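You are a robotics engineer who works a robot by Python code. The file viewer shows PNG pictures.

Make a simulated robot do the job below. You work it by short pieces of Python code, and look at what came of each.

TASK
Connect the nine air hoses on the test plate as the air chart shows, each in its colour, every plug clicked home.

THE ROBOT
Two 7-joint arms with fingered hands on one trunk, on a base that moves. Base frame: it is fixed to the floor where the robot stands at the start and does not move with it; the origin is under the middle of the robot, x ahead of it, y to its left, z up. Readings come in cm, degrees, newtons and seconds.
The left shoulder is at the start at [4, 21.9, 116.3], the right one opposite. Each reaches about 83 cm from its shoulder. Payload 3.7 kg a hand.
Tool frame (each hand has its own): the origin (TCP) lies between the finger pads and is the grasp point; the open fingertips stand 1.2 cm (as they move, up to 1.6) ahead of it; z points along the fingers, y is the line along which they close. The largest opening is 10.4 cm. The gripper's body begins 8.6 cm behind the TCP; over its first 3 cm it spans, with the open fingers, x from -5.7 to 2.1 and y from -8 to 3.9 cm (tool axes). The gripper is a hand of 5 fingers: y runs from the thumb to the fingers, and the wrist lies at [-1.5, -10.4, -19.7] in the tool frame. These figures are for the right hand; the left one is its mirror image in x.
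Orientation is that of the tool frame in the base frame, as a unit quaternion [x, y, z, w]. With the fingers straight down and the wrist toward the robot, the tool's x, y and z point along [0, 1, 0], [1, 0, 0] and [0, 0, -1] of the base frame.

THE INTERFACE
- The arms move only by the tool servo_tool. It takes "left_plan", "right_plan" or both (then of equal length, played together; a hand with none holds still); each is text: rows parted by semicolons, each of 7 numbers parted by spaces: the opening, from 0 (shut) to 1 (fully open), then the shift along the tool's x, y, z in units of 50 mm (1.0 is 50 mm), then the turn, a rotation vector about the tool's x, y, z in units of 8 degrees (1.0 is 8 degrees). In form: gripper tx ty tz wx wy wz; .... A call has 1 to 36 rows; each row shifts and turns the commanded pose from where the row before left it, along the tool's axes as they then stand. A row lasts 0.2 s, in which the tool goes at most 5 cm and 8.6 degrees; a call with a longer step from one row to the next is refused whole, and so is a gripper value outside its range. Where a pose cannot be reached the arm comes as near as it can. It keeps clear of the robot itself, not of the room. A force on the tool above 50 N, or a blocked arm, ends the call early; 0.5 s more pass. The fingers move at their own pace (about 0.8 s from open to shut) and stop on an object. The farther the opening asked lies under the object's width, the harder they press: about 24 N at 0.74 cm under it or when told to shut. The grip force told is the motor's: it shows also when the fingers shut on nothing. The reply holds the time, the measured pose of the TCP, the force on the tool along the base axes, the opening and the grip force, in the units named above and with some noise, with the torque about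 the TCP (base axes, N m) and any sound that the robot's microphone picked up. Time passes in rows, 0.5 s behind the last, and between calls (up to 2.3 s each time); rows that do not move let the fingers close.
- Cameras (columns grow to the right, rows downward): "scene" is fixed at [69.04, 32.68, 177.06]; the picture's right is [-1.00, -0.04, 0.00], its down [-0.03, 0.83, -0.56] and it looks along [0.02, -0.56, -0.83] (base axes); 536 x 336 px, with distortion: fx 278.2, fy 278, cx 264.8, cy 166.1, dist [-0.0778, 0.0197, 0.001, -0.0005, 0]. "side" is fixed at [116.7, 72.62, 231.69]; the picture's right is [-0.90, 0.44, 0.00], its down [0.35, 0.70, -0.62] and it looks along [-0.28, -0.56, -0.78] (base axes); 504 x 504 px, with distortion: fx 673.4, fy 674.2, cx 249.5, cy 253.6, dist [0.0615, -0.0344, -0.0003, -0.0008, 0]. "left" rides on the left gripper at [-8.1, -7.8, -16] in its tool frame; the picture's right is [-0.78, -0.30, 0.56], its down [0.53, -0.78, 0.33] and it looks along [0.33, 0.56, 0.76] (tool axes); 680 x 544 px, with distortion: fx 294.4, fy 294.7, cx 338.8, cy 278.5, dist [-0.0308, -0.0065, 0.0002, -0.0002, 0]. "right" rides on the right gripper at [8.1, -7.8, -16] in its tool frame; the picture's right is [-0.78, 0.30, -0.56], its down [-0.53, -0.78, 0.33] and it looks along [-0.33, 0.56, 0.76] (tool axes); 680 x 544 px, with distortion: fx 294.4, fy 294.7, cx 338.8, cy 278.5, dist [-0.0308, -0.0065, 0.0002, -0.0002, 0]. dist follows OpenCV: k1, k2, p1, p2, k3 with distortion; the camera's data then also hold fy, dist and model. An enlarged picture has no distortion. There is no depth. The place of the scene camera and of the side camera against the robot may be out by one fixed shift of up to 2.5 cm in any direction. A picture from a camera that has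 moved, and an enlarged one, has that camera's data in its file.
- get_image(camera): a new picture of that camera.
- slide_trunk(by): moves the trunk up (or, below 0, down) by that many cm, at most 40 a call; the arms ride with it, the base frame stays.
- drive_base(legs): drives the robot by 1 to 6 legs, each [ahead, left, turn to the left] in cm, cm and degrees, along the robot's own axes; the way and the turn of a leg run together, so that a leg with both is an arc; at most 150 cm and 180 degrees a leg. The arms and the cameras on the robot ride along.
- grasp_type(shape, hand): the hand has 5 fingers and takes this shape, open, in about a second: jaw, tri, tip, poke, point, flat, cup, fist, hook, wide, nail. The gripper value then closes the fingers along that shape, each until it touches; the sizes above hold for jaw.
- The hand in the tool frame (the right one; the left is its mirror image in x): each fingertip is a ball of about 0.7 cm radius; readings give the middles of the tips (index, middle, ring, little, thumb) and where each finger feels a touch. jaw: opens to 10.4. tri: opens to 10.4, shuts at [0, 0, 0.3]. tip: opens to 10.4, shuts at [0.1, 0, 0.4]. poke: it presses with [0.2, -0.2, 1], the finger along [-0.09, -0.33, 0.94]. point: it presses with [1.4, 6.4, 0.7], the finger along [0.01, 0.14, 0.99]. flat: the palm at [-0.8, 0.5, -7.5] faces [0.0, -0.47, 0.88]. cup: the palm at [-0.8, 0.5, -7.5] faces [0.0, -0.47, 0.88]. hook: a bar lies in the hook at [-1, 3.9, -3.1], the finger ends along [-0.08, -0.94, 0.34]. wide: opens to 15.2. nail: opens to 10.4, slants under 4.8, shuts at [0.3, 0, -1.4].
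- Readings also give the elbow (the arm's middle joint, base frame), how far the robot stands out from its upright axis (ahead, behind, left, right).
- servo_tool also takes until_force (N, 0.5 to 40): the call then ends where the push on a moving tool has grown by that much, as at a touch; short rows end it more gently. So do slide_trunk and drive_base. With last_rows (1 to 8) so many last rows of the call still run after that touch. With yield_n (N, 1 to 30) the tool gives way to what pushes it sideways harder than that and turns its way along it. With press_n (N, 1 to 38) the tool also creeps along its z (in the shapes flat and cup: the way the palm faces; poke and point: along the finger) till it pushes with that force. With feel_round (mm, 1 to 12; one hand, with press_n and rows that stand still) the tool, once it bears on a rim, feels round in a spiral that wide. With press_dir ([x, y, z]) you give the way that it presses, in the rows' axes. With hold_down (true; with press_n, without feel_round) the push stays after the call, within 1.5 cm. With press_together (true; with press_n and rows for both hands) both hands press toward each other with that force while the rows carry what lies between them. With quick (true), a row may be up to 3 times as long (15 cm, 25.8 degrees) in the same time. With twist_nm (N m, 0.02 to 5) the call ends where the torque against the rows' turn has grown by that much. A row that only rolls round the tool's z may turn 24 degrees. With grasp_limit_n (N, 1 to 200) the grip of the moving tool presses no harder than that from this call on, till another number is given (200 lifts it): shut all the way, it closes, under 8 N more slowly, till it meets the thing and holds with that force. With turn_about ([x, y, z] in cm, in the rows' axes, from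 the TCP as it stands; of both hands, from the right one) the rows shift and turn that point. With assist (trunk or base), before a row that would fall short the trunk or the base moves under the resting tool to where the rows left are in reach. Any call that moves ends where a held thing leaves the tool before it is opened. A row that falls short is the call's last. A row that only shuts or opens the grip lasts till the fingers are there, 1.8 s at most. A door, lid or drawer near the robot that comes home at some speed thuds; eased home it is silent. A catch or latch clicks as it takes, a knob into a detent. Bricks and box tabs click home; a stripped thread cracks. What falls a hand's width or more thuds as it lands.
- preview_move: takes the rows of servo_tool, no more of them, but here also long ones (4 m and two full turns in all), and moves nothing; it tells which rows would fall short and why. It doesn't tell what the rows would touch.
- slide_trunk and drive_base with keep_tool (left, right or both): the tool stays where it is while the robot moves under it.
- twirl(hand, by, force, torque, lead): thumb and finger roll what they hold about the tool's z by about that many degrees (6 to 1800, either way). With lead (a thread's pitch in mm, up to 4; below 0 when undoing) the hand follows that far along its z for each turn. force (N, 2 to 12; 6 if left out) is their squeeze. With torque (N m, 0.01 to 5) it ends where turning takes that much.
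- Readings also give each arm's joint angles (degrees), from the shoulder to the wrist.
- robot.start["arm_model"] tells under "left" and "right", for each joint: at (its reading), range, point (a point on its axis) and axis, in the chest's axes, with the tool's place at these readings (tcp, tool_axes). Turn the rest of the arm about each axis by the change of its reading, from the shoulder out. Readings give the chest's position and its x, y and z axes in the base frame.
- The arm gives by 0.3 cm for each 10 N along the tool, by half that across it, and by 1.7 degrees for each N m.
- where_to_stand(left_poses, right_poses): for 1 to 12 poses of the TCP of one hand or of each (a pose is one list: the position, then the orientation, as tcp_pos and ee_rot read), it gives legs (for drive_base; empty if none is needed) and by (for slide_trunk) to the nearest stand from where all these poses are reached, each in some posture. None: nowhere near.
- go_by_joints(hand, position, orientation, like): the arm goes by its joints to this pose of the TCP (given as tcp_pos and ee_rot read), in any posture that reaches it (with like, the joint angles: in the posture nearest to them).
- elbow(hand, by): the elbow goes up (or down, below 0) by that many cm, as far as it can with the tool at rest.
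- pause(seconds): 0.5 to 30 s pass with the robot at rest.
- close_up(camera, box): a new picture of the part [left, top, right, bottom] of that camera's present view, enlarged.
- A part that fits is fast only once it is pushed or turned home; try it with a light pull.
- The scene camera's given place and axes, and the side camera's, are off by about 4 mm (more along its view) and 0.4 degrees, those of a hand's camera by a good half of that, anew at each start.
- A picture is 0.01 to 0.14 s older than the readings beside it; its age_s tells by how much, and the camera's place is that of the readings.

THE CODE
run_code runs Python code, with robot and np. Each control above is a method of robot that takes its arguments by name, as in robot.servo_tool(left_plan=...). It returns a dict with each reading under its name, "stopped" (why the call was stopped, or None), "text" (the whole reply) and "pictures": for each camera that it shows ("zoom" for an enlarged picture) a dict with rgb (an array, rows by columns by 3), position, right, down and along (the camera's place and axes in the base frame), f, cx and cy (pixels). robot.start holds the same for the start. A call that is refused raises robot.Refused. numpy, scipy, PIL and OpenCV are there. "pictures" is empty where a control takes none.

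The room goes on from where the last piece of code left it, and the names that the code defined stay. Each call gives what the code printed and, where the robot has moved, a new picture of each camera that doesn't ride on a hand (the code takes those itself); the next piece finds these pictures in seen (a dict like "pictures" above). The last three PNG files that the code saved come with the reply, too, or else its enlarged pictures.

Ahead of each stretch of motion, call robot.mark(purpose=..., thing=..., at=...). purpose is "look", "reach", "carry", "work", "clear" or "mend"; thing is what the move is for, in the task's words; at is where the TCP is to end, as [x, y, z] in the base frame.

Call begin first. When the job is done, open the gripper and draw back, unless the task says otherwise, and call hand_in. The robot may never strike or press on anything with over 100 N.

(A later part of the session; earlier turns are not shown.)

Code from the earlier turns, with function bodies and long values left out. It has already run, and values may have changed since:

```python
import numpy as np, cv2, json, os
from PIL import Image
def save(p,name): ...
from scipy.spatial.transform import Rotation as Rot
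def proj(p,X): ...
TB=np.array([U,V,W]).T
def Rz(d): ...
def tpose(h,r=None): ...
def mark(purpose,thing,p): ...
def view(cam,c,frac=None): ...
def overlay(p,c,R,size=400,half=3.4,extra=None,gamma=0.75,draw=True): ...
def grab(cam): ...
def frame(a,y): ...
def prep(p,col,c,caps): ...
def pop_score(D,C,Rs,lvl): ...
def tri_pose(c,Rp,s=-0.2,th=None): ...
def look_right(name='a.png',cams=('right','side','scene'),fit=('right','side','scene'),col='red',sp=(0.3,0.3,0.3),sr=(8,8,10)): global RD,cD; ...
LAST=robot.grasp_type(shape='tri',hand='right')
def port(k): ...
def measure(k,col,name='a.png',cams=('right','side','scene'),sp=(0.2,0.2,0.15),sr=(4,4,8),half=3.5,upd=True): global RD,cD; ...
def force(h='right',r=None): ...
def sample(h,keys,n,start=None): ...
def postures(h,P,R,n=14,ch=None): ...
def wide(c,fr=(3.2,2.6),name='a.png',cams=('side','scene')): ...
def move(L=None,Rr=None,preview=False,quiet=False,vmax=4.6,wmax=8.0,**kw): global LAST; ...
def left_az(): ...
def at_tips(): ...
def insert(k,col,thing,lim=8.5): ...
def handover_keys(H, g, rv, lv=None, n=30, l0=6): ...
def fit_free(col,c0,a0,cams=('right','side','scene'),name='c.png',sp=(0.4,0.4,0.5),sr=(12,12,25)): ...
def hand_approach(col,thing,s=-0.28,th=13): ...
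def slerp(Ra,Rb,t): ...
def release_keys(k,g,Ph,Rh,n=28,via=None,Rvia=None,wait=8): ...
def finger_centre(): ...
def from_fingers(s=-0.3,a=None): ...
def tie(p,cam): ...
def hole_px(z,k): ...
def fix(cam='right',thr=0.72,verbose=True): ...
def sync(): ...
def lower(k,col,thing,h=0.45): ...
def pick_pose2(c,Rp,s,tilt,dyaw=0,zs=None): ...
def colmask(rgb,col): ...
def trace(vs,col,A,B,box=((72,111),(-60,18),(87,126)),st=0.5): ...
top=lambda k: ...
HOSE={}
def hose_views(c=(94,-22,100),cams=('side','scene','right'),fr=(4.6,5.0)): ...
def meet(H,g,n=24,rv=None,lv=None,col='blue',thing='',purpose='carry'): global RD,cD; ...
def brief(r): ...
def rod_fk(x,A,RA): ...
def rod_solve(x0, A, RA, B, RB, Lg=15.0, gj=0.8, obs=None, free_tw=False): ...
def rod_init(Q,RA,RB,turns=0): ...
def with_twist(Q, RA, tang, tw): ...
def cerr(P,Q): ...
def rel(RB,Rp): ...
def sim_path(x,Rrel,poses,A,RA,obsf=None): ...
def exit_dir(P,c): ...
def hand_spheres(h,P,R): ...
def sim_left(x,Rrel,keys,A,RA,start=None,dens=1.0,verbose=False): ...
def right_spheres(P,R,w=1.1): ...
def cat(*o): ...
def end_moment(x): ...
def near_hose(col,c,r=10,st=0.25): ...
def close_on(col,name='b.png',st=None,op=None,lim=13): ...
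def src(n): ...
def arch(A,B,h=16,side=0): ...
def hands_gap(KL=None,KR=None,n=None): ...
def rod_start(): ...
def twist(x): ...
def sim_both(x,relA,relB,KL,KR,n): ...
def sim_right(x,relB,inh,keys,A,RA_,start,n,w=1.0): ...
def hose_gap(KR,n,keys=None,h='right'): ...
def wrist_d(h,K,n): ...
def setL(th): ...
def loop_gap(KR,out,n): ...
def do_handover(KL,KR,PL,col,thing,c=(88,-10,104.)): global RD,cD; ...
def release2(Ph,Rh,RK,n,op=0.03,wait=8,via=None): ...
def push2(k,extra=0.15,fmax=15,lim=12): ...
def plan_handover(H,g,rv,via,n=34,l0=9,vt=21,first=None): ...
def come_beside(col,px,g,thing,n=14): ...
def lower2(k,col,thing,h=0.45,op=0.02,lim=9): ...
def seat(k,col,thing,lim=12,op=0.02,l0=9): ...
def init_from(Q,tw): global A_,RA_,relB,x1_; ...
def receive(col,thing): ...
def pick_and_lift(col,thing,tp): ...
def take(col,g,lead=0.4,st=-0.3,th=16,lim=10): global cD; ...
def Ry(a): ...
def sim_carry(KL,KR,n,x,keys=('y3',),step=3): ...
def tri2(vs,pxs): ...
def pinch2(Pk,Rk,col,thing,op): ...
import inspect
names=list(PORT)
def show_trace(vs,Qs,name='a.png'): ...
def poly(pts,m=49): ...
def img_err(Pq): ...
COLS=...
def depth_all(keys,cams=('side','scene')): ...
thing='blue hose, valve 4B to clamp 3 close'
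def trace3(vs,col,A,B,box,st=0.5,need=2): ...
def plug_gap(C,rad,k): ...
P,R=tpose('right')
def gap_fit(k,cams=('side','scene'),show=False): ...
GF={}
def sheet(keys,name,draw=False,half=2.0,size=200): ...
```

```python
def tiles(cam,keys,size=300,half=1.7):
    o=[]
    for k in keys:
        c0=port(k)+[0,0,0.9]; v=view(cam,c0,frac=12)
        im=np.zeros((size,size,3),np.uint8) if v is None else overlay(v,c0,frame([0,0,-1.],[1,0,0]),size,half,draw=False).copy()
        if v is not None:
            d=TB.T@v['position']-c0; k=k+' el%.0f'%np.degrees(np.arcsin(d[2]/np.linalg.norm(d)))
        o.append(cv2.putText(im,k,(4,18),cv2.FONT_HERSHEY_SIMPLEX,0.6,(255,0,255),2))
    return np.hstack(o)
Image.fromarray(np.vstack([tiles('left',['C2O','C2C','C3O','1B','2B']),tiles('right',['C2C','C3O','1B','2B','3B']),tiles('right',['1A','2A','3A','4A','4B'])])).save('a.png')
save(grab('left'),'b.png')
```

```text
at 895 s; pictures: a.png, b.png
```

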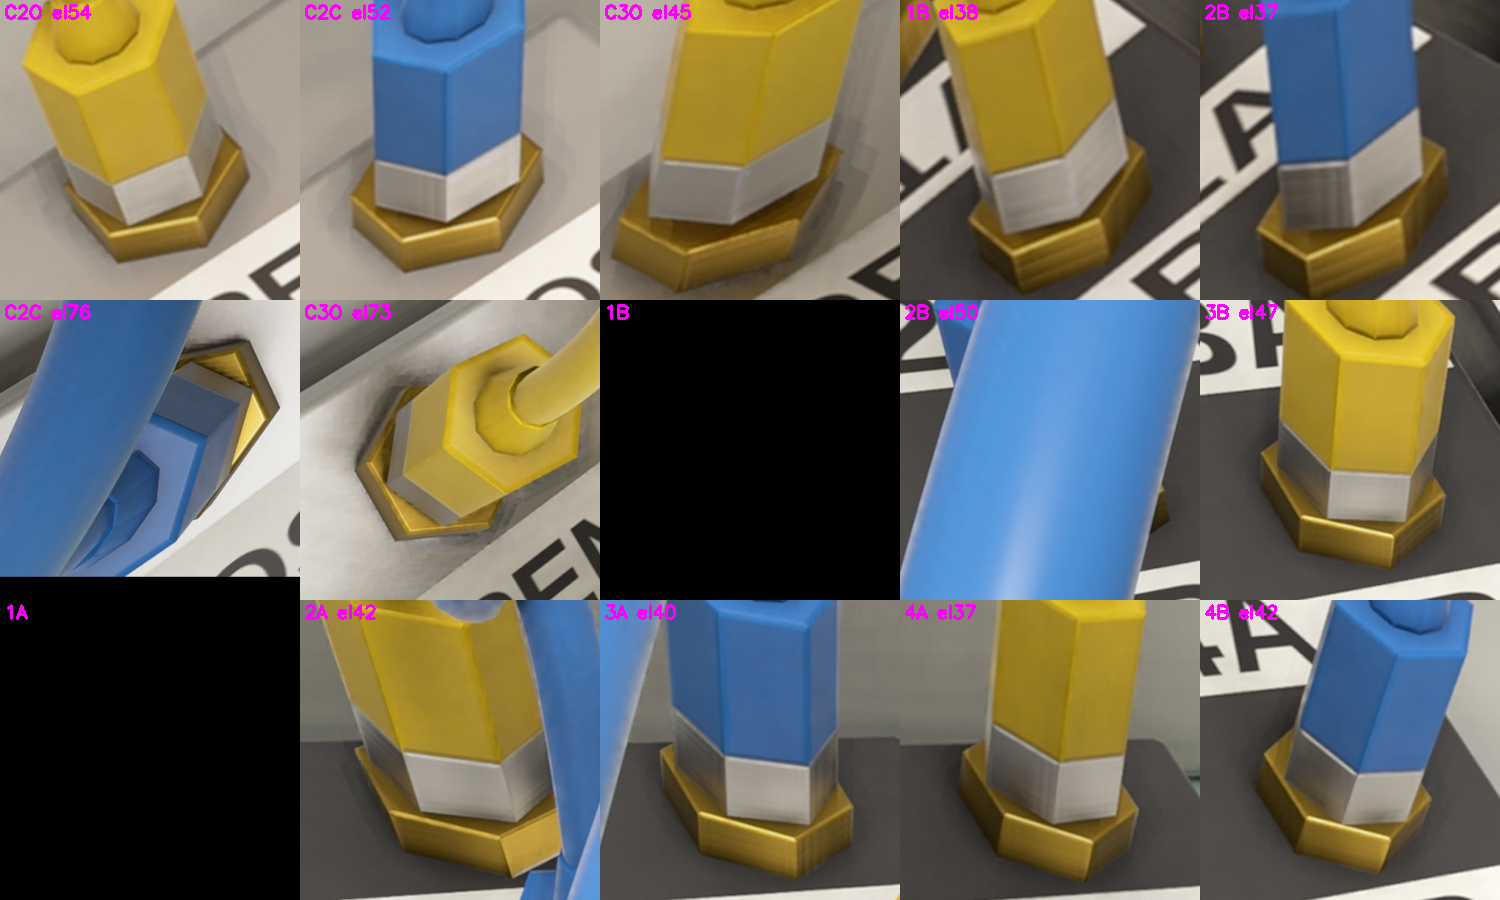

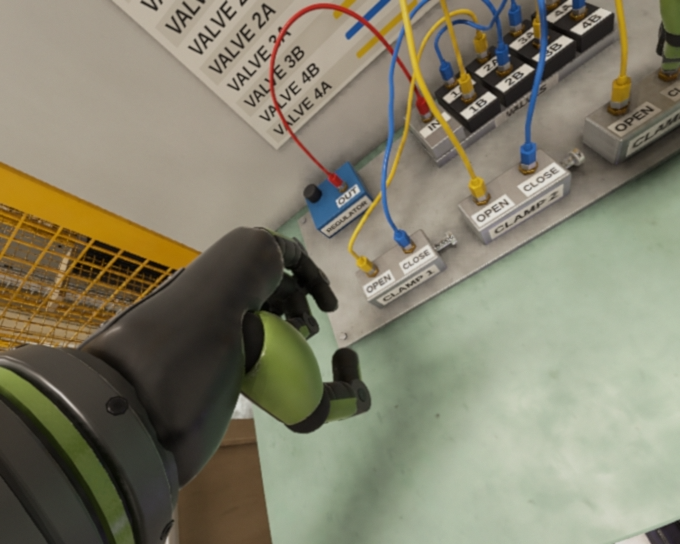

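```python
from scipy.ndimage import map_coordinates,gaussian_filter
from scipy.optimize import minimize
def nut_edges(k,cam,Rn,h,phi,n=9):
    a=np.radians(phi+60*np.arange(7)); V=np.c_[Rn*np.cos(a),Rn*np.sin(a),0*a]; E=[]; t=np.linspace(0.12,0.88,n)[:,None]
    for i in range(6):
        m=(V[i]+V[i+1])/2
        if m@(cam-port(k))/np.linalg.norm(m)/np.linalg.norm((cam-port(k))[:2])>0.15:
            E.append((port(k)+V[i],port(k)+V[i+1],1.0)); E.append((port(k)+V[i]-[0,0,h],port(k)+V[i+1]-[0,0,h],1.0))
    return E,t
def nut_fit(k,v,shape=None,ret=False):
    g=gaussian_filter(np.asarray(v['rgb']).astype(float),(1.2,1.2,0)); cam=TB.T@v['position']; ppc=v['f']/((TB@port(k)-v['position'])@v['along'])
    br=np.clip((g[...,0]-g[...,2])/(g.sum(2)+30)*3,0,1); lum=g.mean(2)/255
    def sc(x):
        Rn,h,phi=(x[2:] if shape is None else shape); E,t=nut_edges(k,cam,Rn,h,phi); s=0
        for j,(a,b,w) in enumerate(E):
            q=proj(v,(a+(b-a)*t)@TB.T)+x[:2]*ppc; d=q[-1]-q[0]; nn=np.array([-d[1],d[0]])/np.linalg.norm(d); 
            out=proj(v,TB@((a+b)/2-[0,0,0.3]))[0]-proj(v,TB@((a+b)/2))[0]; nn*=np.sign(nn@out)
            f=lambda I,o:map_coordinates(I,(q+nn*o*ppc).T[::-1],order=1,mode='nearest').mean()
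            s+= (f(br,-0.04)-f(br,0.04)) if j%2 else 2*(f(lum,0)-0.5*(f(lum,-0.06)+f(lum,0.06)))
        return -s
    rg=np.random.default_rng(0); best=None
    for it in range(25):
        x0=np.r_[rg.normal(0,0.15,2)] if shape is not None else np.r_[rg.normal(0,0.15,2),1.15,0.45+rg.normal(0,0.05),rg.uniform(0,60)]
        r=minimize(sc,x0,method='Nelder-Mead',options=dict(initial_simplex=x0+np.vstack([np.zeros(len(x0)),np.diag([0.06,0.06,0.05,0.05,5][:len(x0)])]),xatol=2e-3,fatol=1e-4))
        if best is None or r.fun<best.fun: best=r
    return best.x,-best.fun,ppc
for k,cam in (('C2O','left'),('C2C','left'),('3A','right'),('4B','right')):
    v=view(cam,port(k)+[0,0,0.9],frac=12); print(k,nut_fit(k,v))
```

```text
C2O (array([-0.06, -0.02,  0.91,  0.58, 60.67]), np.float64(2.3713863992734776), np.float64(51.51422700553091))
C2C (array([ 0.26,  0.6 , -0.  ,  0.58, 61.66]), np.float64(3.006000338307928), np.float64(52.345456074047696))
3A (array([ 0.08,  0.02,  0.91,  0.61, 59.75]), np.float64(3.231643452468901), np.float64(75.32057048591415))
4B (array([ 0.08,  0.03,  0.92,  0.61, 59.26]), np.float64(3.0177784868190027), np.float64(71.24085078755073))
at 895 s; pictures: 4013_zoom.png, 4015_zoom.png, 4017_zoom.png
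```

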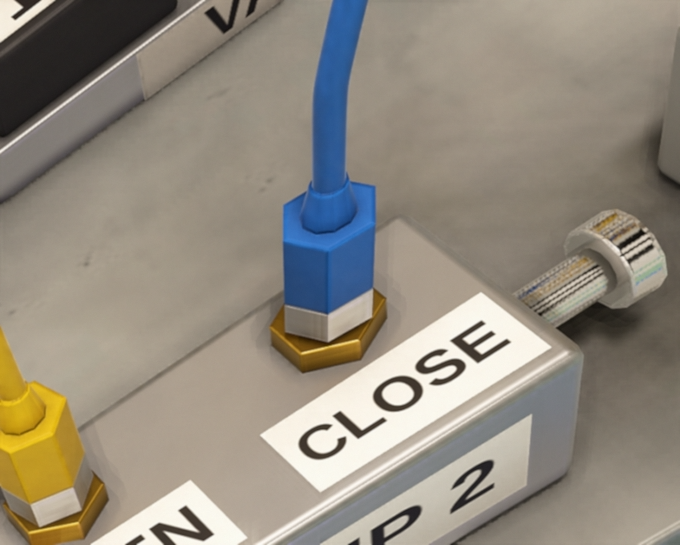

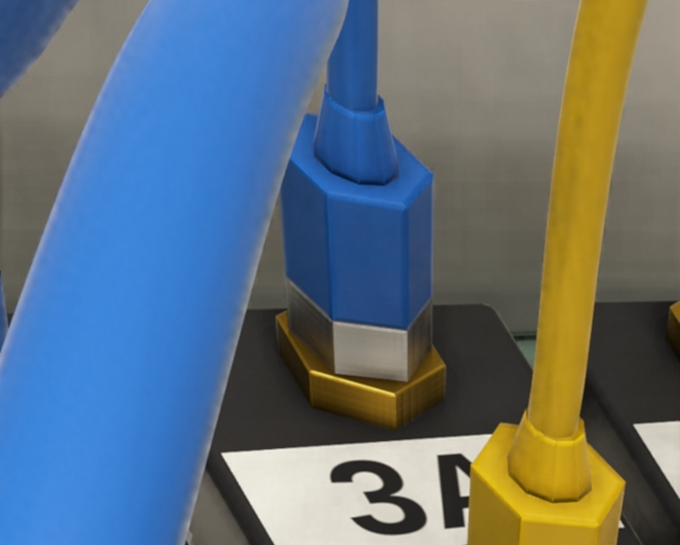

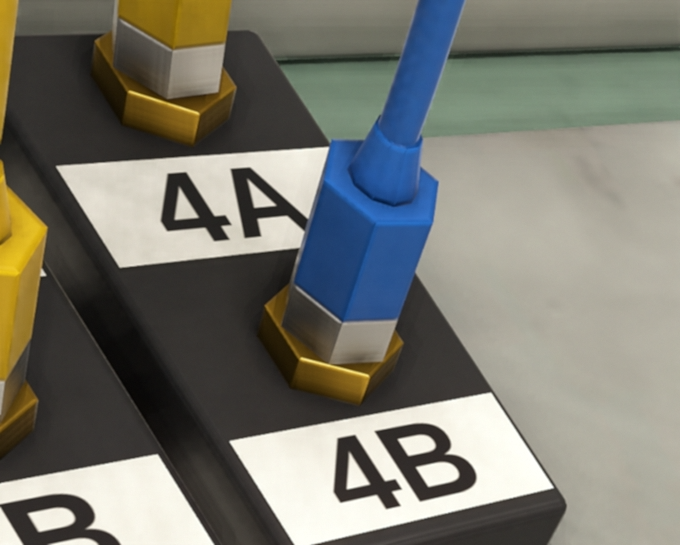

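```python
def gap_fit2(k,cams):
    c0=port(k)+[0,0,1.7]; R0_=frame([0,0,-1.],[1,0,0]); col=COLS[k]; res=[]; ims=[]
    for cam in cams:
        v=view(cam,port(k)+[0,0,0.9],frac=12)
        if v is None: continue
        d=TB.T@v['position']-c0
        if d[2]/np.linalg.norm(d)>0.88: continue
        x,s,ppc=nut_fit(k,v,shape=(0.915,0.6,0.))
        if np.hypot(*x)>0.3 or s<1.0: res.append((cam,'no nut')); continue
        v=dict(v); v['cx']=v['cx']+x[0]*ppc; v['cy']=v['cy']+x[1]*ppc
        D=[prep(v,col,c0,())]; rg=np.random.default_rng(2); out=[]; sg0=np.array([0.2,0.01,0.01,3,3,20.])
        for rs in range(2):
            mu=np.zeros(6); Cv=np.diag(sg0**2)
            for it in range(16):
                X=rg.multivariate_normal(mu,Cv,1000 if it<2 else 350)
                Rs=R0_@Rot.from_rotvec(np.radians(X[:,3:]*[1,1,0])).as_matrix()@Rot.from_rotvec(np.radians(X[:,3:]*[0,0,1])).as_matrix()
                piv=port(k)+np.c_[X[:,1],X[:,2],-0.35+0*X[:,0]]; C=piv-Rs[:,:,2]*(0.35+1.7+X[:,:1])
                sc=pop_score(D,C,Rs,0 if it<8 else 1)-0.5*np.sum((X/sg0)**2,1); o=np.argsort(-sc)[:25]
                dd=X[o]-mu; mu=X[o].mean(0); Cv=0.25*Cv+0.75*(0.6*np.cov(X[o].T)+0.4*dd.T@dd/len(o))+np.diag((sg0*0.004)**2)
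            out.append((sc[o[0]],X[o[0]],C[o[0]],Rs[o[0]]))
        out.sort(key=lambda o:-o[0]); sc,X,c,R=out[0]
        res.append((cam,'gap %.2f'%X[0],'sc %.0f'%sc,'nut',x.round(2).tolist(),round(float(s),1)))
    print(k,res)
for k in names:
    if k not in('C3C','GO','GC'): gap_fit2(k,('left','right'))
Image.fromarray(tiles('left',['C1O','C1C','C2O','C2C','C3O'])).save('a.png')
```

```text
OUT [('left', 'gap 0.01', 'sc 60', 'nut', [-0.02, -0.03], 1.7)]
IN [('left', 'gap 0.06', 'sc 52', 'nut', [-0.01, 0.05], 1.7)]
1A [('left', 'gap 0.05', 'sc 59', 'nut', [0.0, 0.08], 1.8)]
1B [('left', 'gap 0.20', 'sc 64', 'nut', [-0.03, 0.08], 2.2)]
2A [('left', 'gap 0.03', 'sc 59', 'nut', [-0.03, 0.13], 1.8), ('right', 'gap 0.10', 'sc 59', 'nut', [0.06, -0.0], 2.0)]
2B [('left', 'gap 0.16', 'sc 64', 'nut', [-0.05, 0.09], 2.1), ('right', 'no nut')]
3A [('left', 'gap 0.04', 'sc 72', 'nut', [-0.06, 0.16], 2.0), ('right', 'gap 0.10', 'sc 60', 'nut', [0.08, 0.02], 3.1)]
3B [('left', 'gap 0.06', 'sc 40', 'nut', [-0.08, 0.14], 1.1), ('right', 'gap 0.05', 'sc 64', 'nut', [0.07, 0.01], 3.3)]
4A [('right', 'gap 0.06', 'sc 68', 'nut', [0.08, 0.03], 3.0)]
4B [('left', 'gap 0.06', 'sc 67', 'nut', [-0.11, 0.18], 1.9), ('right', 'gap 0.05', 'sc 61', 'nut', [0.08, 0.03], 3.0)]
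C1O [('left', 'gap 0.12', 'sc 55', 'nut', [-0.02, -0.09], 2.0)]
C1C [('left', 'gap 0.08', 'sc 52', 'nut', [-0.04, -0.06], 2.4)]
C2O [('left', 'gap 0.09', 'sc 56', 'nut', [-0.06, -0.02], 2.4), ('right', 'no nut')]
C2C [('left', 'gap 0.19', 'sc 61', 'nut', [-0.09, 0.01], 2.4)]
C3O [('left', 'gap 0.26', 'sc 69', 'nut', [-0.16, 0.08], 1.5)]
at 895 s; pictures: a.png
```

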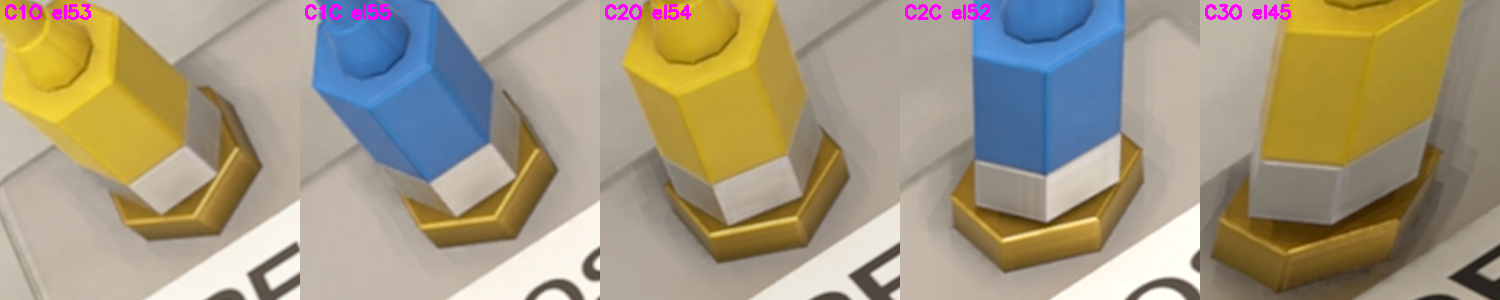

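```python
vs=hose_views(c=(96,-20,101),cams=('side','scene','left','right'),fr=(6.5,6.0))
vs[2]=view('left',np.array([97,-18,100.]),frac=3.6) or vs[2]
VS=vs
T_={}
T_['y1']=trace3(vs,'yellow',top('1B'),top('C2O'),box=((84,104),(-22,-8),(94,114)))
T_['b1']=trace3(vs,'blue',top('1A'),top('C2C'),box=((84,109),(-28,-15),(94,109)))
T_['y2']=trace3(vs,'yellow',top('2A'),top('C1O'),box=((84,110),(-26,7),(94,104)))
T_['b2']=trace3(vs,'blue',top('2B'),top('C1C'),box=((84,107),(-26,1),(94,109)))
show_trace(vs,list(T_.values()))
save(vs[2],'b.png'); wide((100,-21,98),fr=(11,11),name='c.png')
```

```text
yellow len 41.1 [[101, -19, 95], [101, -19, 99], [101, -19, 102], [100, -19, 106], [99, -18, 108], [96, -16, 110], [94, -14, 111], [92, -12, 110], [90, -11, 108], [88, -11, 105], [87, -11, 102], [87, -11, 98], [86, -11, 95]]
blue len 40.2 [[106, -19, 95], [106, -20, 97], [107, -23, 97], [104, -24, 96], [102, -24, 98], [100, -24, 100], [97, -24, 103], [94, -24, 105], [91, -23, 105], [88, -21, 104], [87, -19, 102], [86, -18, 98], [86, -17, 95]]
yellow len 41.1 [[106, -24, 95], [106, -23, 98], [106, -20, 99], [106, -17, 99], [104, -14, 98], [101, -12, 97], [99, -10, 97], [96, -8, 97], [93, -6, 97], [91, -3, 98], [89, -1, 98], [87, 2, 98], [86, 4, 95]]
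blue len 41.6 [[101, -24, 95], [102, -24, 98], [102, -23, 101], [104, -21, 103], [103, -18, 104], [102, -14, 104], [100, -12, 103], [97, -10, 103], [94, -8, 103], [91, -6, 102], [88, -4, 101], [87, -2, 98], [86, -2, 95]]
at 895 s; pictures: a.png, b.png, c.png
```

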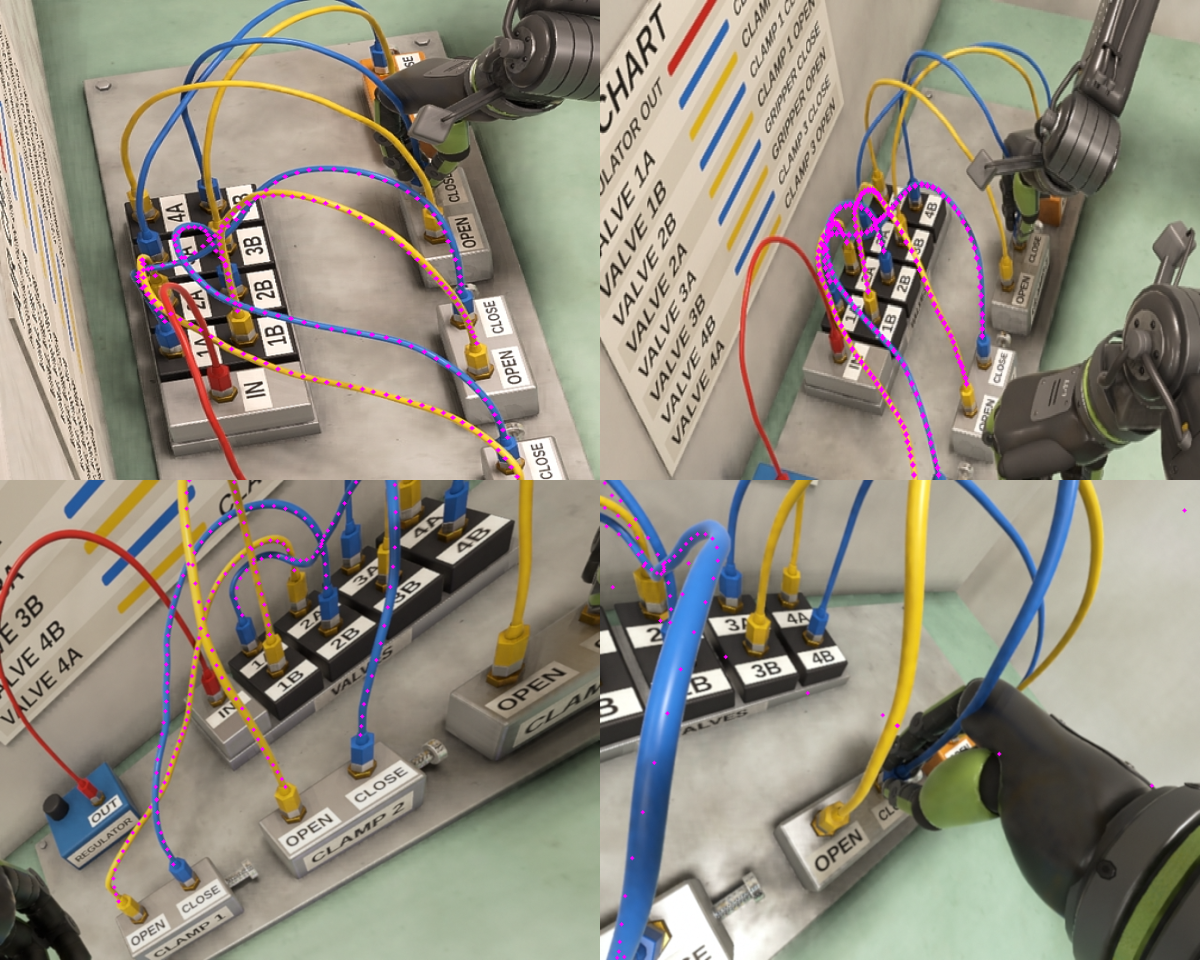

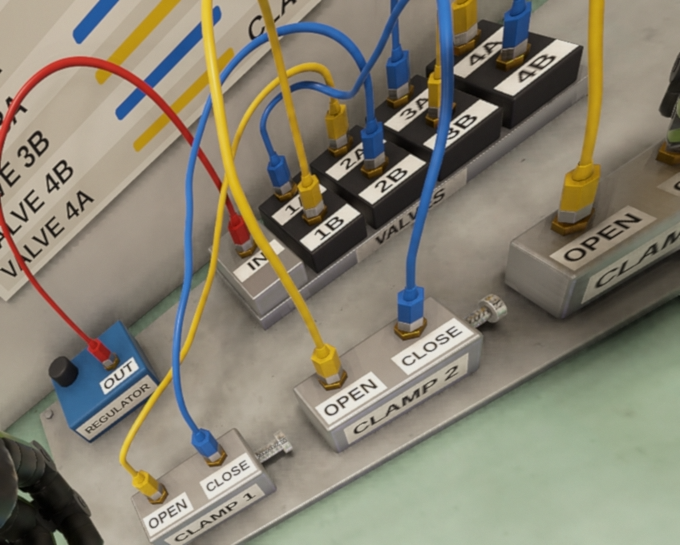

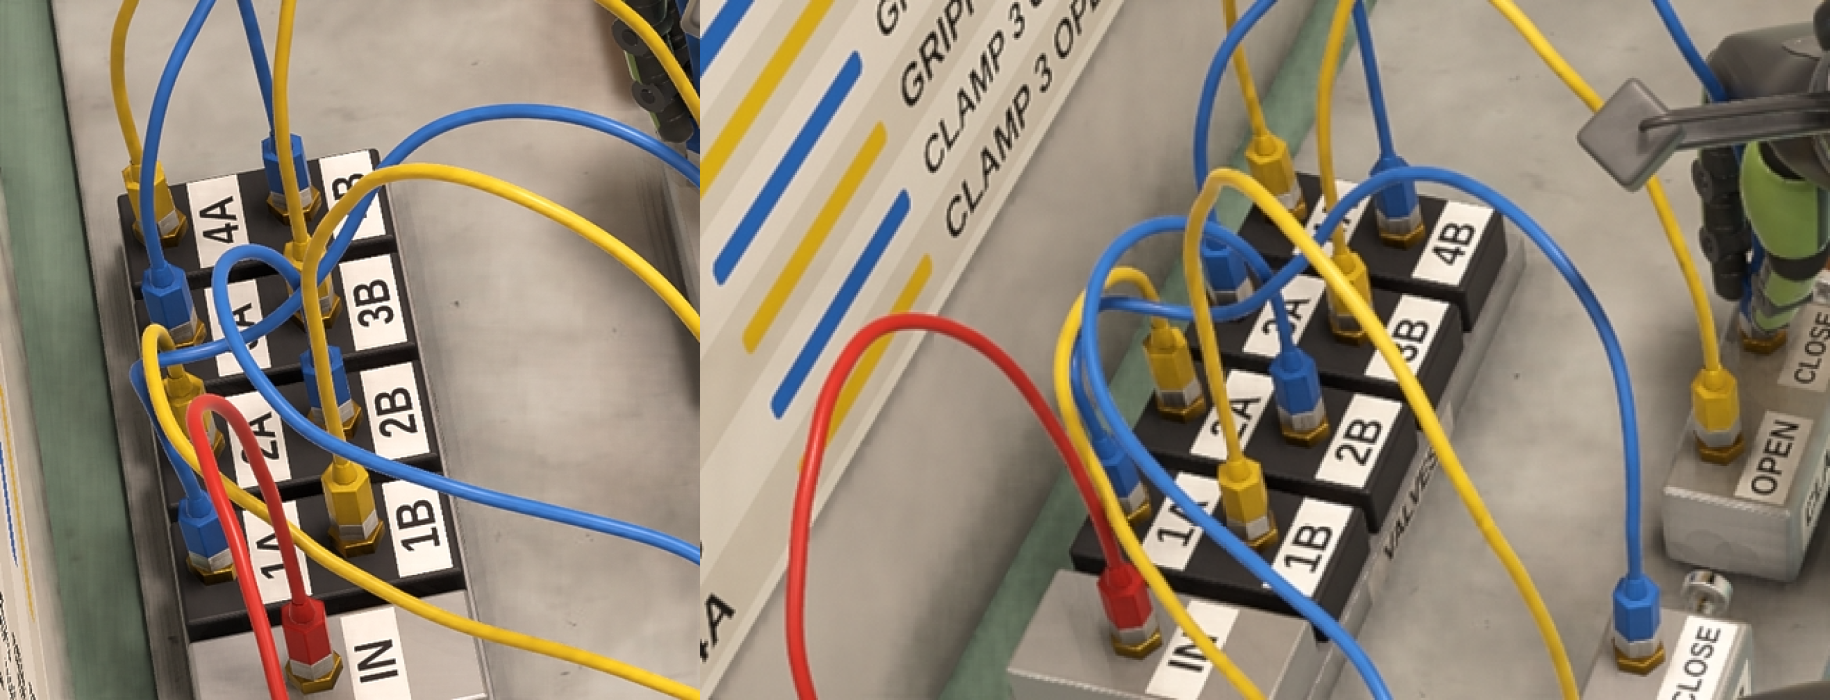

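```python
for k,Q in T_.items():
    if Q is not None: HOSE[k]=Q
vs=hose_views(c=(94,-36,103),cams=('side','scene','left','right'),fr=(6.0,5.5))
Qb4=trace3(vs,'blue',top('4B'),top('C3C'),box=((83,105),(-42,-28),(94,116)))
Q4=trace3(vs,'yellow',top('4A'),top('C3O'),box=((84,111),(-38,-22),(94,118)))
if Q4 is not None: HOSE['y4']=Q4
HOSE['b4']=Qb4 if Qb4 is not None else poly([top('4B'),[101.5,-35.5,101],[100.5,-37,108],[95,-36,112],[89,-33.5,108],[86.5,-32.7,101],top('C3C')])
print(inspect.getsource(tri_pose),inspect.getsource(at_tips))
def grip_pose(k,g,th=16,s=-0.25,gap=0.1):
    return tri_pose(port(k)+[0,0,1.7+gap],frame([0,0,-1.],Rz(g)@[1,0,0]),s=s,th=th)
def gaps(p,r_,w,keys,skip=()):
    C,rad=right_spheres(p,r_,w); o={}
    for h in keys:
        Q=HOSE[h]; Q=np.vstack([Q,(Q[1:]+Q[:-1])/2])
        for k in skip: Q=Q[np.linalg.norm(Q-top(k),axis=1)>1.5]
        o[h]=round(float((np.linalg.norm(C[:-3,None]-Q[None],axis=2)-rad[:-3,None]-0.3).min()),1)
    return o
for k,keys in (('C3O',('y4','b4','b1','y1')),('C2C',('b1','y1','y4','b2'))):
    for g in (-40,-55,-70,-85):
        T,RR=grip_pose(k,g,th=18); print(k,g,gaps(T,RR,2.5,keys,skip=(k,)),[(p[0],p[2].tolist()) for p in postures('right',T,RR,n=3)[:1]])
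```

```text
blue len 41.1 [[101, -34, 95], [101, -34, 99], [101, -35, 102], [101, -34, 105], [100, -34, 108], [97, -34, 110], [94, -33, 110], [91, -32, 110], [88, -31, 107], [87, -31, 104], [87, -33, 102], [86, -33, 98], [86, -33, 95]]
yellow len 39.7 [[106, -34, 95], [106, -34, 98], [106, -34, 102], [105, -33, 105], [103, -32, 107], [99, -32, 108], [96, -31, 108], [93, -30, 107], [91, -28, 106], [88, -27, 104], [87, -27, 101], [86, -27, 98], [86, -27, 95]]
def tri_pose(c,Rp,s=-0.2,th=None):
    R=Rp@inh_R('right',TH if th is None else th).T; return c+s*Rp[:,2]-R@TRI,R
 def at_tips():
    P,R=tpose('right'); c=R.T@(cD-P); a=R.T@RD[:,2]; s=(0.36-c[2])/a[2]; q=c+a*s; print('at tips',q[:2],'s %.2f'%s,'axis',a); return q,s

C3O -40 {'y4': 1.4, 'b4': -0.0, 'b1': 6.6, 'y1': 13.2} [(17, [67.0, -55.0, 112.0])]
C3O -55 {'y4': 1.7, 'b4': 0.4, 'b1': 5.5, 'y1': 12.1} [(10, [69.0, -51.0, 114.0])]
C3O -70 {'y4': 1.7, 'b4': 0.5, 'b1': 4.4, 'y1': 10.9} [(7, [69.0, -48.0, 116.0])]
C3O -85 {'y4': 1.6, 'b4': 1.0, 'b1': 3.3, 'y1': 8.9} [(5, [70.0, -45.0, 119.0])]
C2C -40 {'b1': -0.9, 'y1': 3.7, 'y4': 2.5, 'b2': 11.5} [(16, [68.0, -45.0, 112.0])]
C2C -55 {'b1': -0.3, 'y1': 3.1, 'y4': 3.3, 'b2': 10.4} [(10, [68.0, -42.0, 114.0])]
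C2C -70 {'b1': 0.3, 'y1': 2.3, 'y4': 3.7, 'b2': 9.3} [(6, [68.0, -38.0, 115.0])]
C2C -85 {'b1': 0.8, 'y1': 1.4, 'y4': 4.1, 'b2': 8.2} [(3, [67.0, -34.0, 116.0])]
at 895 s; pictures: 4094_zoom.png, 4096_zoom.png
```

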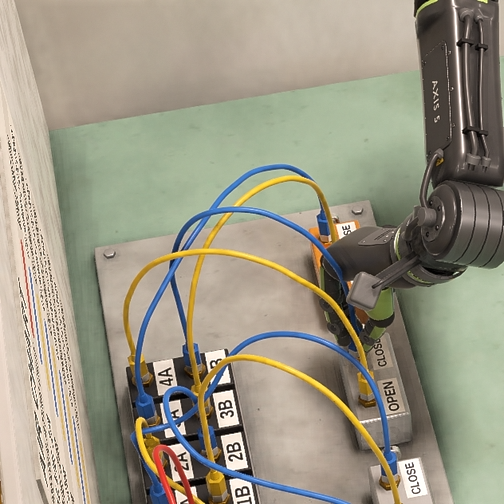

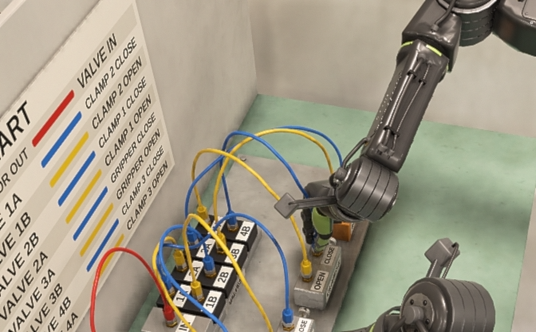

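```python
HOSE['b4']=poly([top('4B'),[101,-34.5,100],[100.7,-34.5,105],[97.5,-34,110],[93,-33.3,111],[88.5,-32.7,107.5],[86.6,-32.5,102],top('C3C')])
def hand_all(p,r_,g_):
    C,rad=right_spheres(p,r_,max(g_*10.4,1)); w=max(g_*10.4,0.9); tips=p+np.array([[0.88,w/2+0.55,0.35],[-0.88,w/2+0.55,0.35],[0,-w/2-0.6,0.3]])@r_.T
    return np.vstack([tips,C]),np.r_[0.7,0.7,0.7,rad]
def path_gaps(KR,n,plugs,keys):
    for i,(p,r_,g_) in enumerate(sample('right',KR,n)):
        C,rad=hand_all(p,r_,g_); o={}
        for h in keys:
            Q=HOSE[h]; Q=np.vstack([Q,(Q[1:]+Q[:-1])/2]); o[h]=round(float((np.linalg.norm(C[:-3,None]-Q[None],axis=2)-rad[:-3,None]-0.3).min()),1)
        print(i,p.round(1),{k:round(float(plug_gap(C,rad,k))+0.2,1) for k in plugs},o)
P,R=tpose('right'); T,RR=grip_pose('C3O',-64,th=16,gap=0.22); print(T)
x0=R[:,0].copy(); x0[2]=0; x0/=np.linalg.norm(x0); x1=RR[:,0].copy(); x1[2]=0; x1/=np.linalg.norm(x1)
n=22
KR=[(2,P+[0.05,-0.1,0],R,0.25),(3,P+[0.05,-0.1,0],R,0.25),(6,P-x0*2.2+[0,0,1.3],R,None),(10,[81.9,-32.3,96],slerp(R,RR,0.5),None),(15,T-x1*3.0+[-0.3,0.3,1.4],RR,0.24),(n-1,T,RR,0.22),(n,T,RR,0.22)]
path_gaps(KR,n,('C3C','C3O'),('b4','y4','b1')); print(hands_gap(None,KR).min()); print(move(Rr=KR,preview=True))
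```

```text
[ 86.08 -26.89  94.14]
0 [ 85.9 -32.4  94. ] {'C3C': -0.4, 'C3O': 2.9} {'b4': -0.8, 'y4': 2.7, 'b1': 8.6}
1 [ 85.9 -32.5  94. ] {'C3C': -0.2, 'C3O': 2.9} {'b4': -0.7, 'y4': 2.7, 'b1': 8.6}
2 [ 86.  -32.5  94. ] {'C3C': 0.4, 'C3O': 2.6} {'b4': -0.7, 'y4': 2.7, 'b1': 8.7}
3 [ 86.  -32.5  94. ] {'C3C': 0.4, 'C3O': 2.6} {'b4': -0.7, 'y4': 2.7, 'b1': 8.7}
4 [ 85.6 -32.8  94.3] {'C3C': 0.4, 'C3O': 3.0} {'b4': -0.3, 'y4': 3.2, 'b1': 9.1}
5 [ 84.8 -33.3  94.9] {'C3C': 0.7, 'C3O': 4.0} {'b4': 0.7, 'y4': 4.2, 'b1': 9.8}
6 [ 84.1 -33.6  95.3] {'C3C': 1.1, 'C3O': 4.7} {'b4': 1.2, 'y4': 4.9, 'b1': 10.4}
7 [ 83.4 -33.5  95.6] {'C3C': 1.4, 'C3O': 5.0} {'b4': 1.3, 'y4': 5.3, 'b1': 10.7}
8 [ 82.7 -33.2  95.8] {'C3C': 1.7, 'C3O': 5.2} {'b4': 1.5, 'y4': 5.5, 'b1': 10.9}
9 [ 82.1 -32.8  95.9] {'C3C': 1.9, 'C3O': 5.3} {'b4': 1.7, 'y4': 5.6, 'b1': 11.0}
10 [ 81.9 -32.3  96. ] {'C3C': 2.0, 'C3O': 5.2} {'b4': 1.8, 'y4': 5.4, 'b1': 10.9}
11 [ 82.  -31.6  96. ] {'C3C': 1.8, 'C3O': 4.7} {'b4': 1.6, 'y4': 4.9, 'b1': 10.4}
12 [ 82.2 -30.5  95.9] {'C3C': 1.8, 'C3O': 4.1} {'b4': 1.2, 'y4': 4.3, 'b1': 9.6}
13 [ 82.4 -29.4  95.8] {'C3C': 2.0, 'C3O': 3.2} {'b4': 1.0, 'y4': 3.3, 'b1': 8.7}
14 [ 82.8 -28.5  95.7] {'C3C': 2.4, 'C3O': 2.3} {'b4': 0.8, 'y4': 2.3, 'b1': 7.9}
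15 [ 83.1 -27.9  95.5] {'C3C': 2.6, 'C3O': 1.7} {'b4': 0.6, 'y4': 1.7, 'b1': 7.3}
16 [ 83.5 -27.6  95.4] {'C3C': 2.5, 'C3O': 1.2} {'b4': 0.3, 'y4': 1.2, 'b1': 6.8}
17 [ 84.1 -27.4  95.1] {'C3C': 2.1, 'C3O': 0.6} {'b4': 0.1, 'y4': 0.7, 'b1': 6.2}
18 [ 84.8 -27.2  94.7] {'C3C': 1.7, 'C3O': 0.2} {'b4': 0.2, 'y4': 0.4, 'b1': 5.6}
19 [ 85.4 -27.   94.4] {'C3C': 1.5, 'C3O': 0.2} {'b4': -0.1, 'y4': 0.6, 'b1': 5.1}
20 [ 85.9 -26.9  94.2] {'C3C': 1.4, 'C3O': 0.3} {'b4': -0.2, 'y4': 0.9, 'b1': 4.7}
21 [ 86.1 -26.9  94.1] {'C3C': 1.4, 'C3O': 0.4} {'b4': -0.2, 'y4': 1.0, 'b1': 4.6}
22 [ 86.1 -26.9  94.1] {'C3C': 1.4, 'C3O': 0.4} {'b4': -0.2, 'y4': 1.0, 'b1': 4.6}
12.9
22 rows: every row is in reach
True
at 895 s; pictures: scene, side
```

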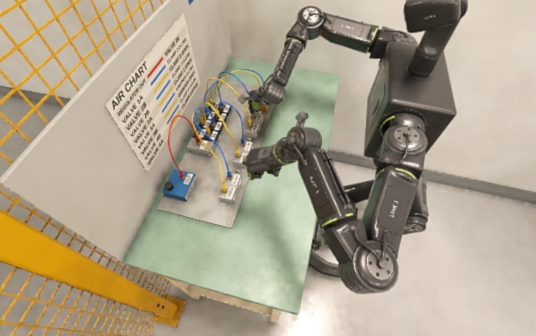

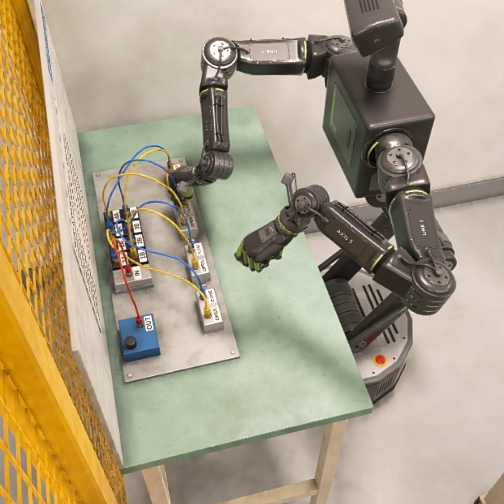

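```python
thingY='yellow hose, valve 4A to clamp 3 open'
mark('mend',thingY,T); move(Rr=KR)
cD=port('C3O')+[0,0,1.9]; RD=frame([0,0,-1.],[1,0,0])
look_right(name='a.png',col='yellow',sp=(0.12,0.12,0.12),sr=(3,3,25)); at_tips()
GF['C3C']=gap_fit('C3C'); save(grab('right'),'b.png')
```

```text
t=900.4 stopped=None
 l P[ 73.07   3.28 106.69] e[-0.1 -0.1  0.3] F[-0.6  0.5  0.2] w=2.65 gf=0.1 q[ 79  81 -66 138  68 -80  58]
 r P[ 86.09 -26.71  94.14] e[-63.5  15.9   0.4] F[-0.3  0.3  0.8] w=2.40 gf=0.1 q[  93    4 -110   89   63  -95  156]
  elbows [ 45.  28. 121.] [ 70. -48. 123.]
  off target {'right': array([ 0.02,  0.17, -0.01])}
scores [82.8, 82.7] edges 202 inliers 175
plug [ 86.25 -26.96  93.51] [-0.01 -0.02 -1.  ] in hand [-0.14  0.29  0.61] [-0.29  0.02  0.96] tips in plug frame [array([-0.66,  1.67, -0.51]), array([-1.73,  0.31,  0.03]), array([ 2.  , -1.28, -0.32])]
at tips [-0.07  0.29] s -0.26 axis [-0.29  0.02  0.96]
C3C gap -0.02 [-0.02, -0.01, -0.02] axis [-0.01 -0.  ] score -7
at 901 s; pictures: scene, side, a.png, b.png
```

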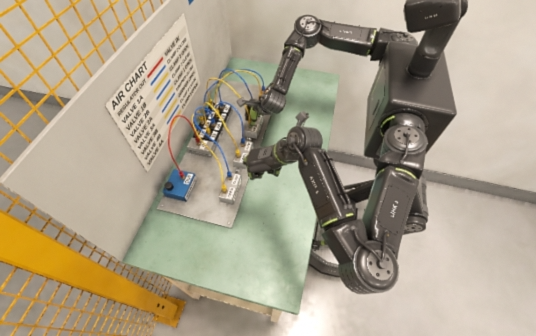

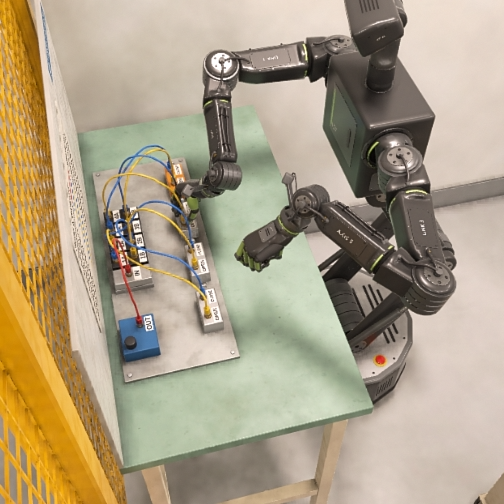

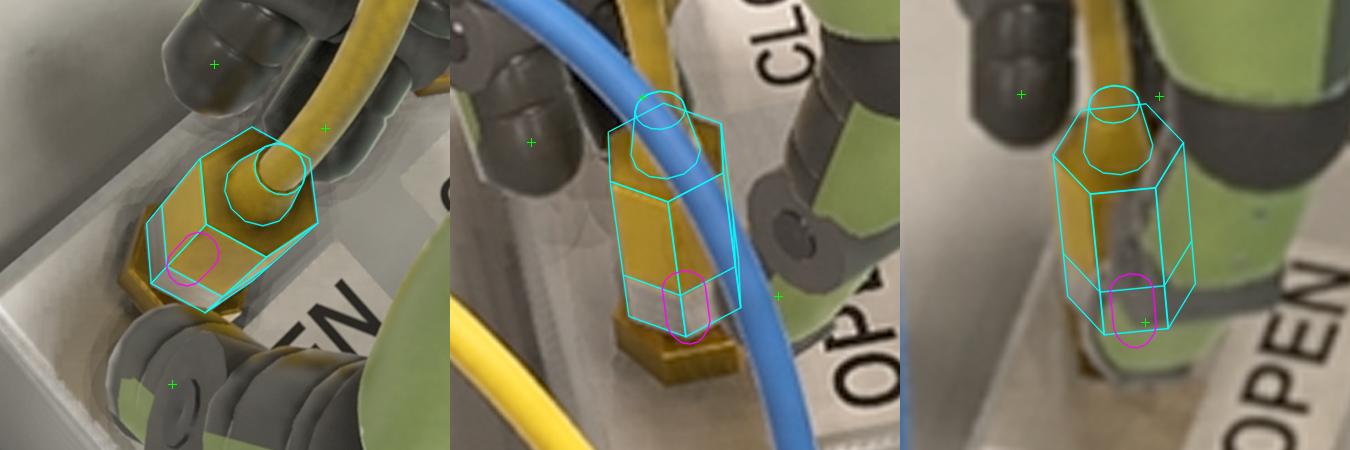

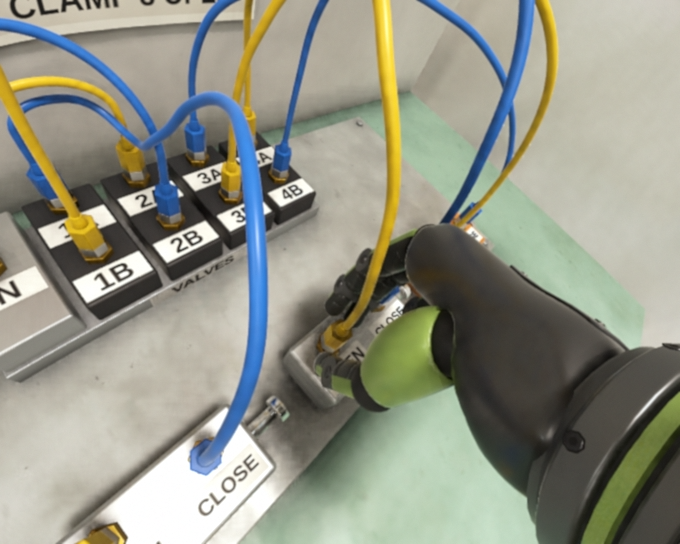

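```python
P,R=tpose('right'); d=R@np.array([-0.05,0.1,0])
mark('work',thingY,P-[0,0,0.3])
move(Rr=[(1,P+d,R,None),(2,P+d,R,0.0),(4,P+d,R,0.0),(8,P+d-[0,0,0.42],R,0.0),(10,P+d-[0,0,0.42],R,0.0)],grasp_limit_n=12); print(force(),tpose('right')[0]-P)
look_right(name='a.png',col='yellow',sp=(0.1,0.1,0.15),sr=(3,3,8)); print('gap',cD[2]-1.7-port('C3O')[2])
Image.fromarray(tiles('left',['C3O','C2C','1B','2B'])).save('b.png')
```

```text
t=903.3 stopped=None
 l P[ 73.04   3.28 106.7 ] e[-0.1 -0.1  0.3] F[0.2 0.2 0.3] w=2.65 gf=0.1 q[ 79  81 -66 138  68 -80  58]
 r P[ 86.2  -26.98  93.92] e[-63.5  15.9   0.4] F[-1.2 -1.9  6.8] w=0.88 gf=11.9 q[  93    5 -110   89   62  -95  156]
  | right_touch: [[0.58, 0.5, 0.33], [-0.49, 0.75, 0.83], -, -, [-0.08, -0.62, 0.13]]
  elbows [ 45.  28. 121.] [ 70. -48. 123.]
  off target {'right': array([ 0.11, -0.16,  0.22])}
[-1.25 -1.9   6.78] [ 0.11 -0.27 -0.21]
scores [47.0, 46.5] edges 114 inliers 85
plug [ 86.25 -27.04  93.43] [-0.    0.02 -1.  ] in hand [-0.11  0.07  0.48] [-0.26 -0.02  0.96] tips in plug frame [array([-0.17,  1.15, -0.41]), array([-1.25, -0.25,  0.05]), array([ 1.18, -0.61, -0.28])]
gap 0.09902857291578471
at 903 s; pictures: scene, side, a.png, b.png
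```

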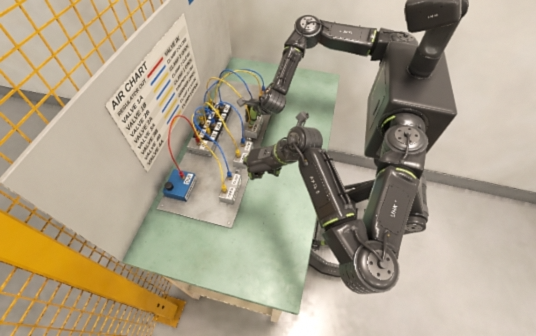

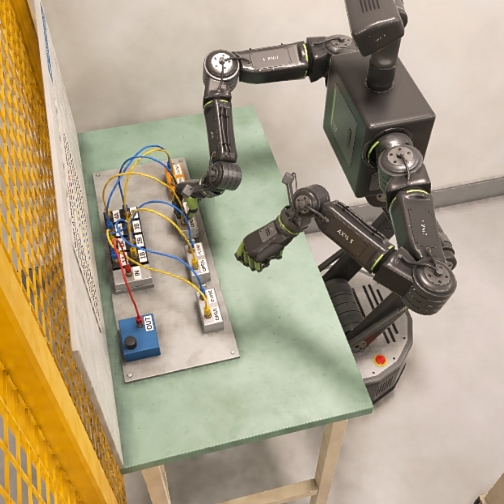

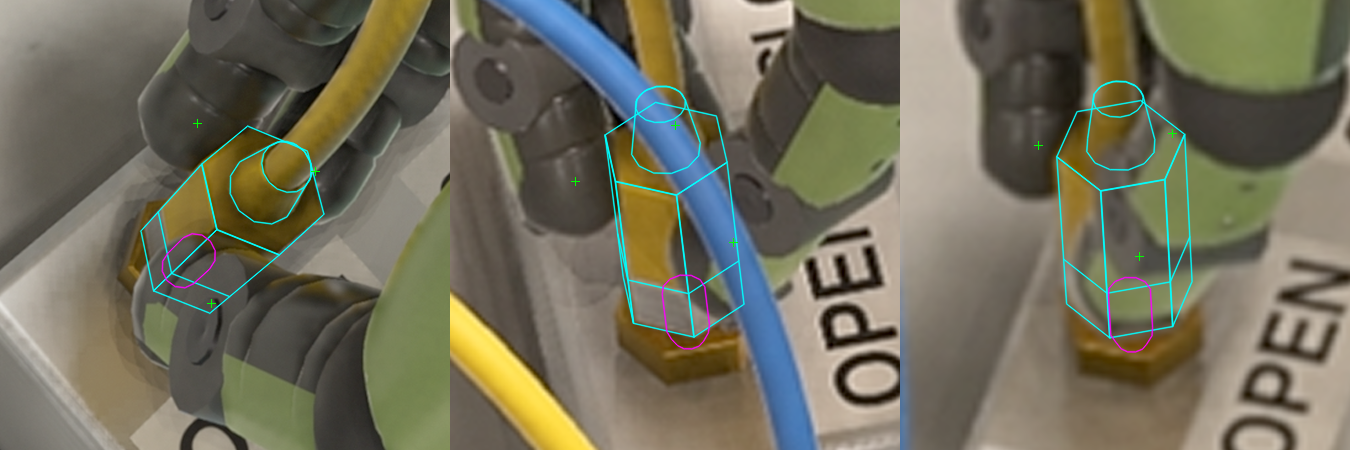

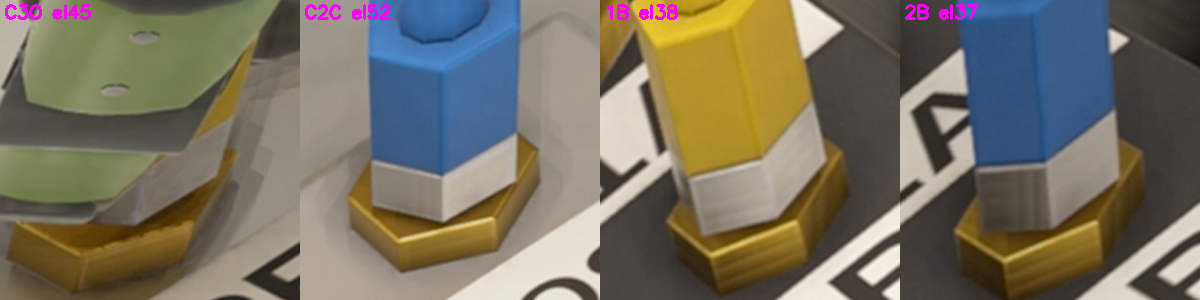

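```python
P,R=tpose('right')
r=move(Rr=[(5,P+[-0.06,-0.04,-0.42],R,None),(7,P+[-0.06,-0.04,-0.42],R,None)]); print(force(),tpose('right')[0]-P)
look_right(name='a.png',col='yellow',sp=(0.1,0.1,0.15),sr=(3,3,8)); print('gap',cD[2]-1.7-port('C3O')[2])
Image.fromarray(tiles('left',['C3O','C2C','1B','2B'])).save('b.png')
```

```text
t=904.8 stopped=None
 l P[ 73.04   3.28 106.71] e[-0.1 -0.1  0.2] F[ 0.5  0.3 -0.2] w=2.65 gf=0.0 q[ 79  81 -66 138  68 -80  58]
 r P[ 86.13 -27.03  93.6 ] e[-63.6  16.1   0.3] F[ 1.  -1.2 10.4] w=0.89 gf=11.4 q[  93    4 -112   89   62  -94  157]
  | right_touch: [[0.63, 0.52, 0.3], [-0.62, 0.7, 0.82], -, -, [-0.05, -0.65, 0.14]]
  elbows [ 45.  28. 121.] [ 70. -48. 123.]
  off target {'right': array([-0.01, -0.  ,  0.1 ])}
[ 1.04 -1.24 10.43] [-0.07 -0.04 -0.32]
scores [43.5, 43.5] edges 110 inliers 83
plug [ 86.17 -27.08  93.21] [-0.    0.01 -1.  ] in hand [-0.1   0.06  0.38] [-0.27 -0.01  0.96] tips in plug frame [array([-0.36,  1.14, -0.22]), array([-1.13, -0.2 ,  0.19]), array([ 1.17, -0.6 , -0.18])]
gap -0.11580554737801663
at 905 s; pictures: scene, side, a.png, b.png
```

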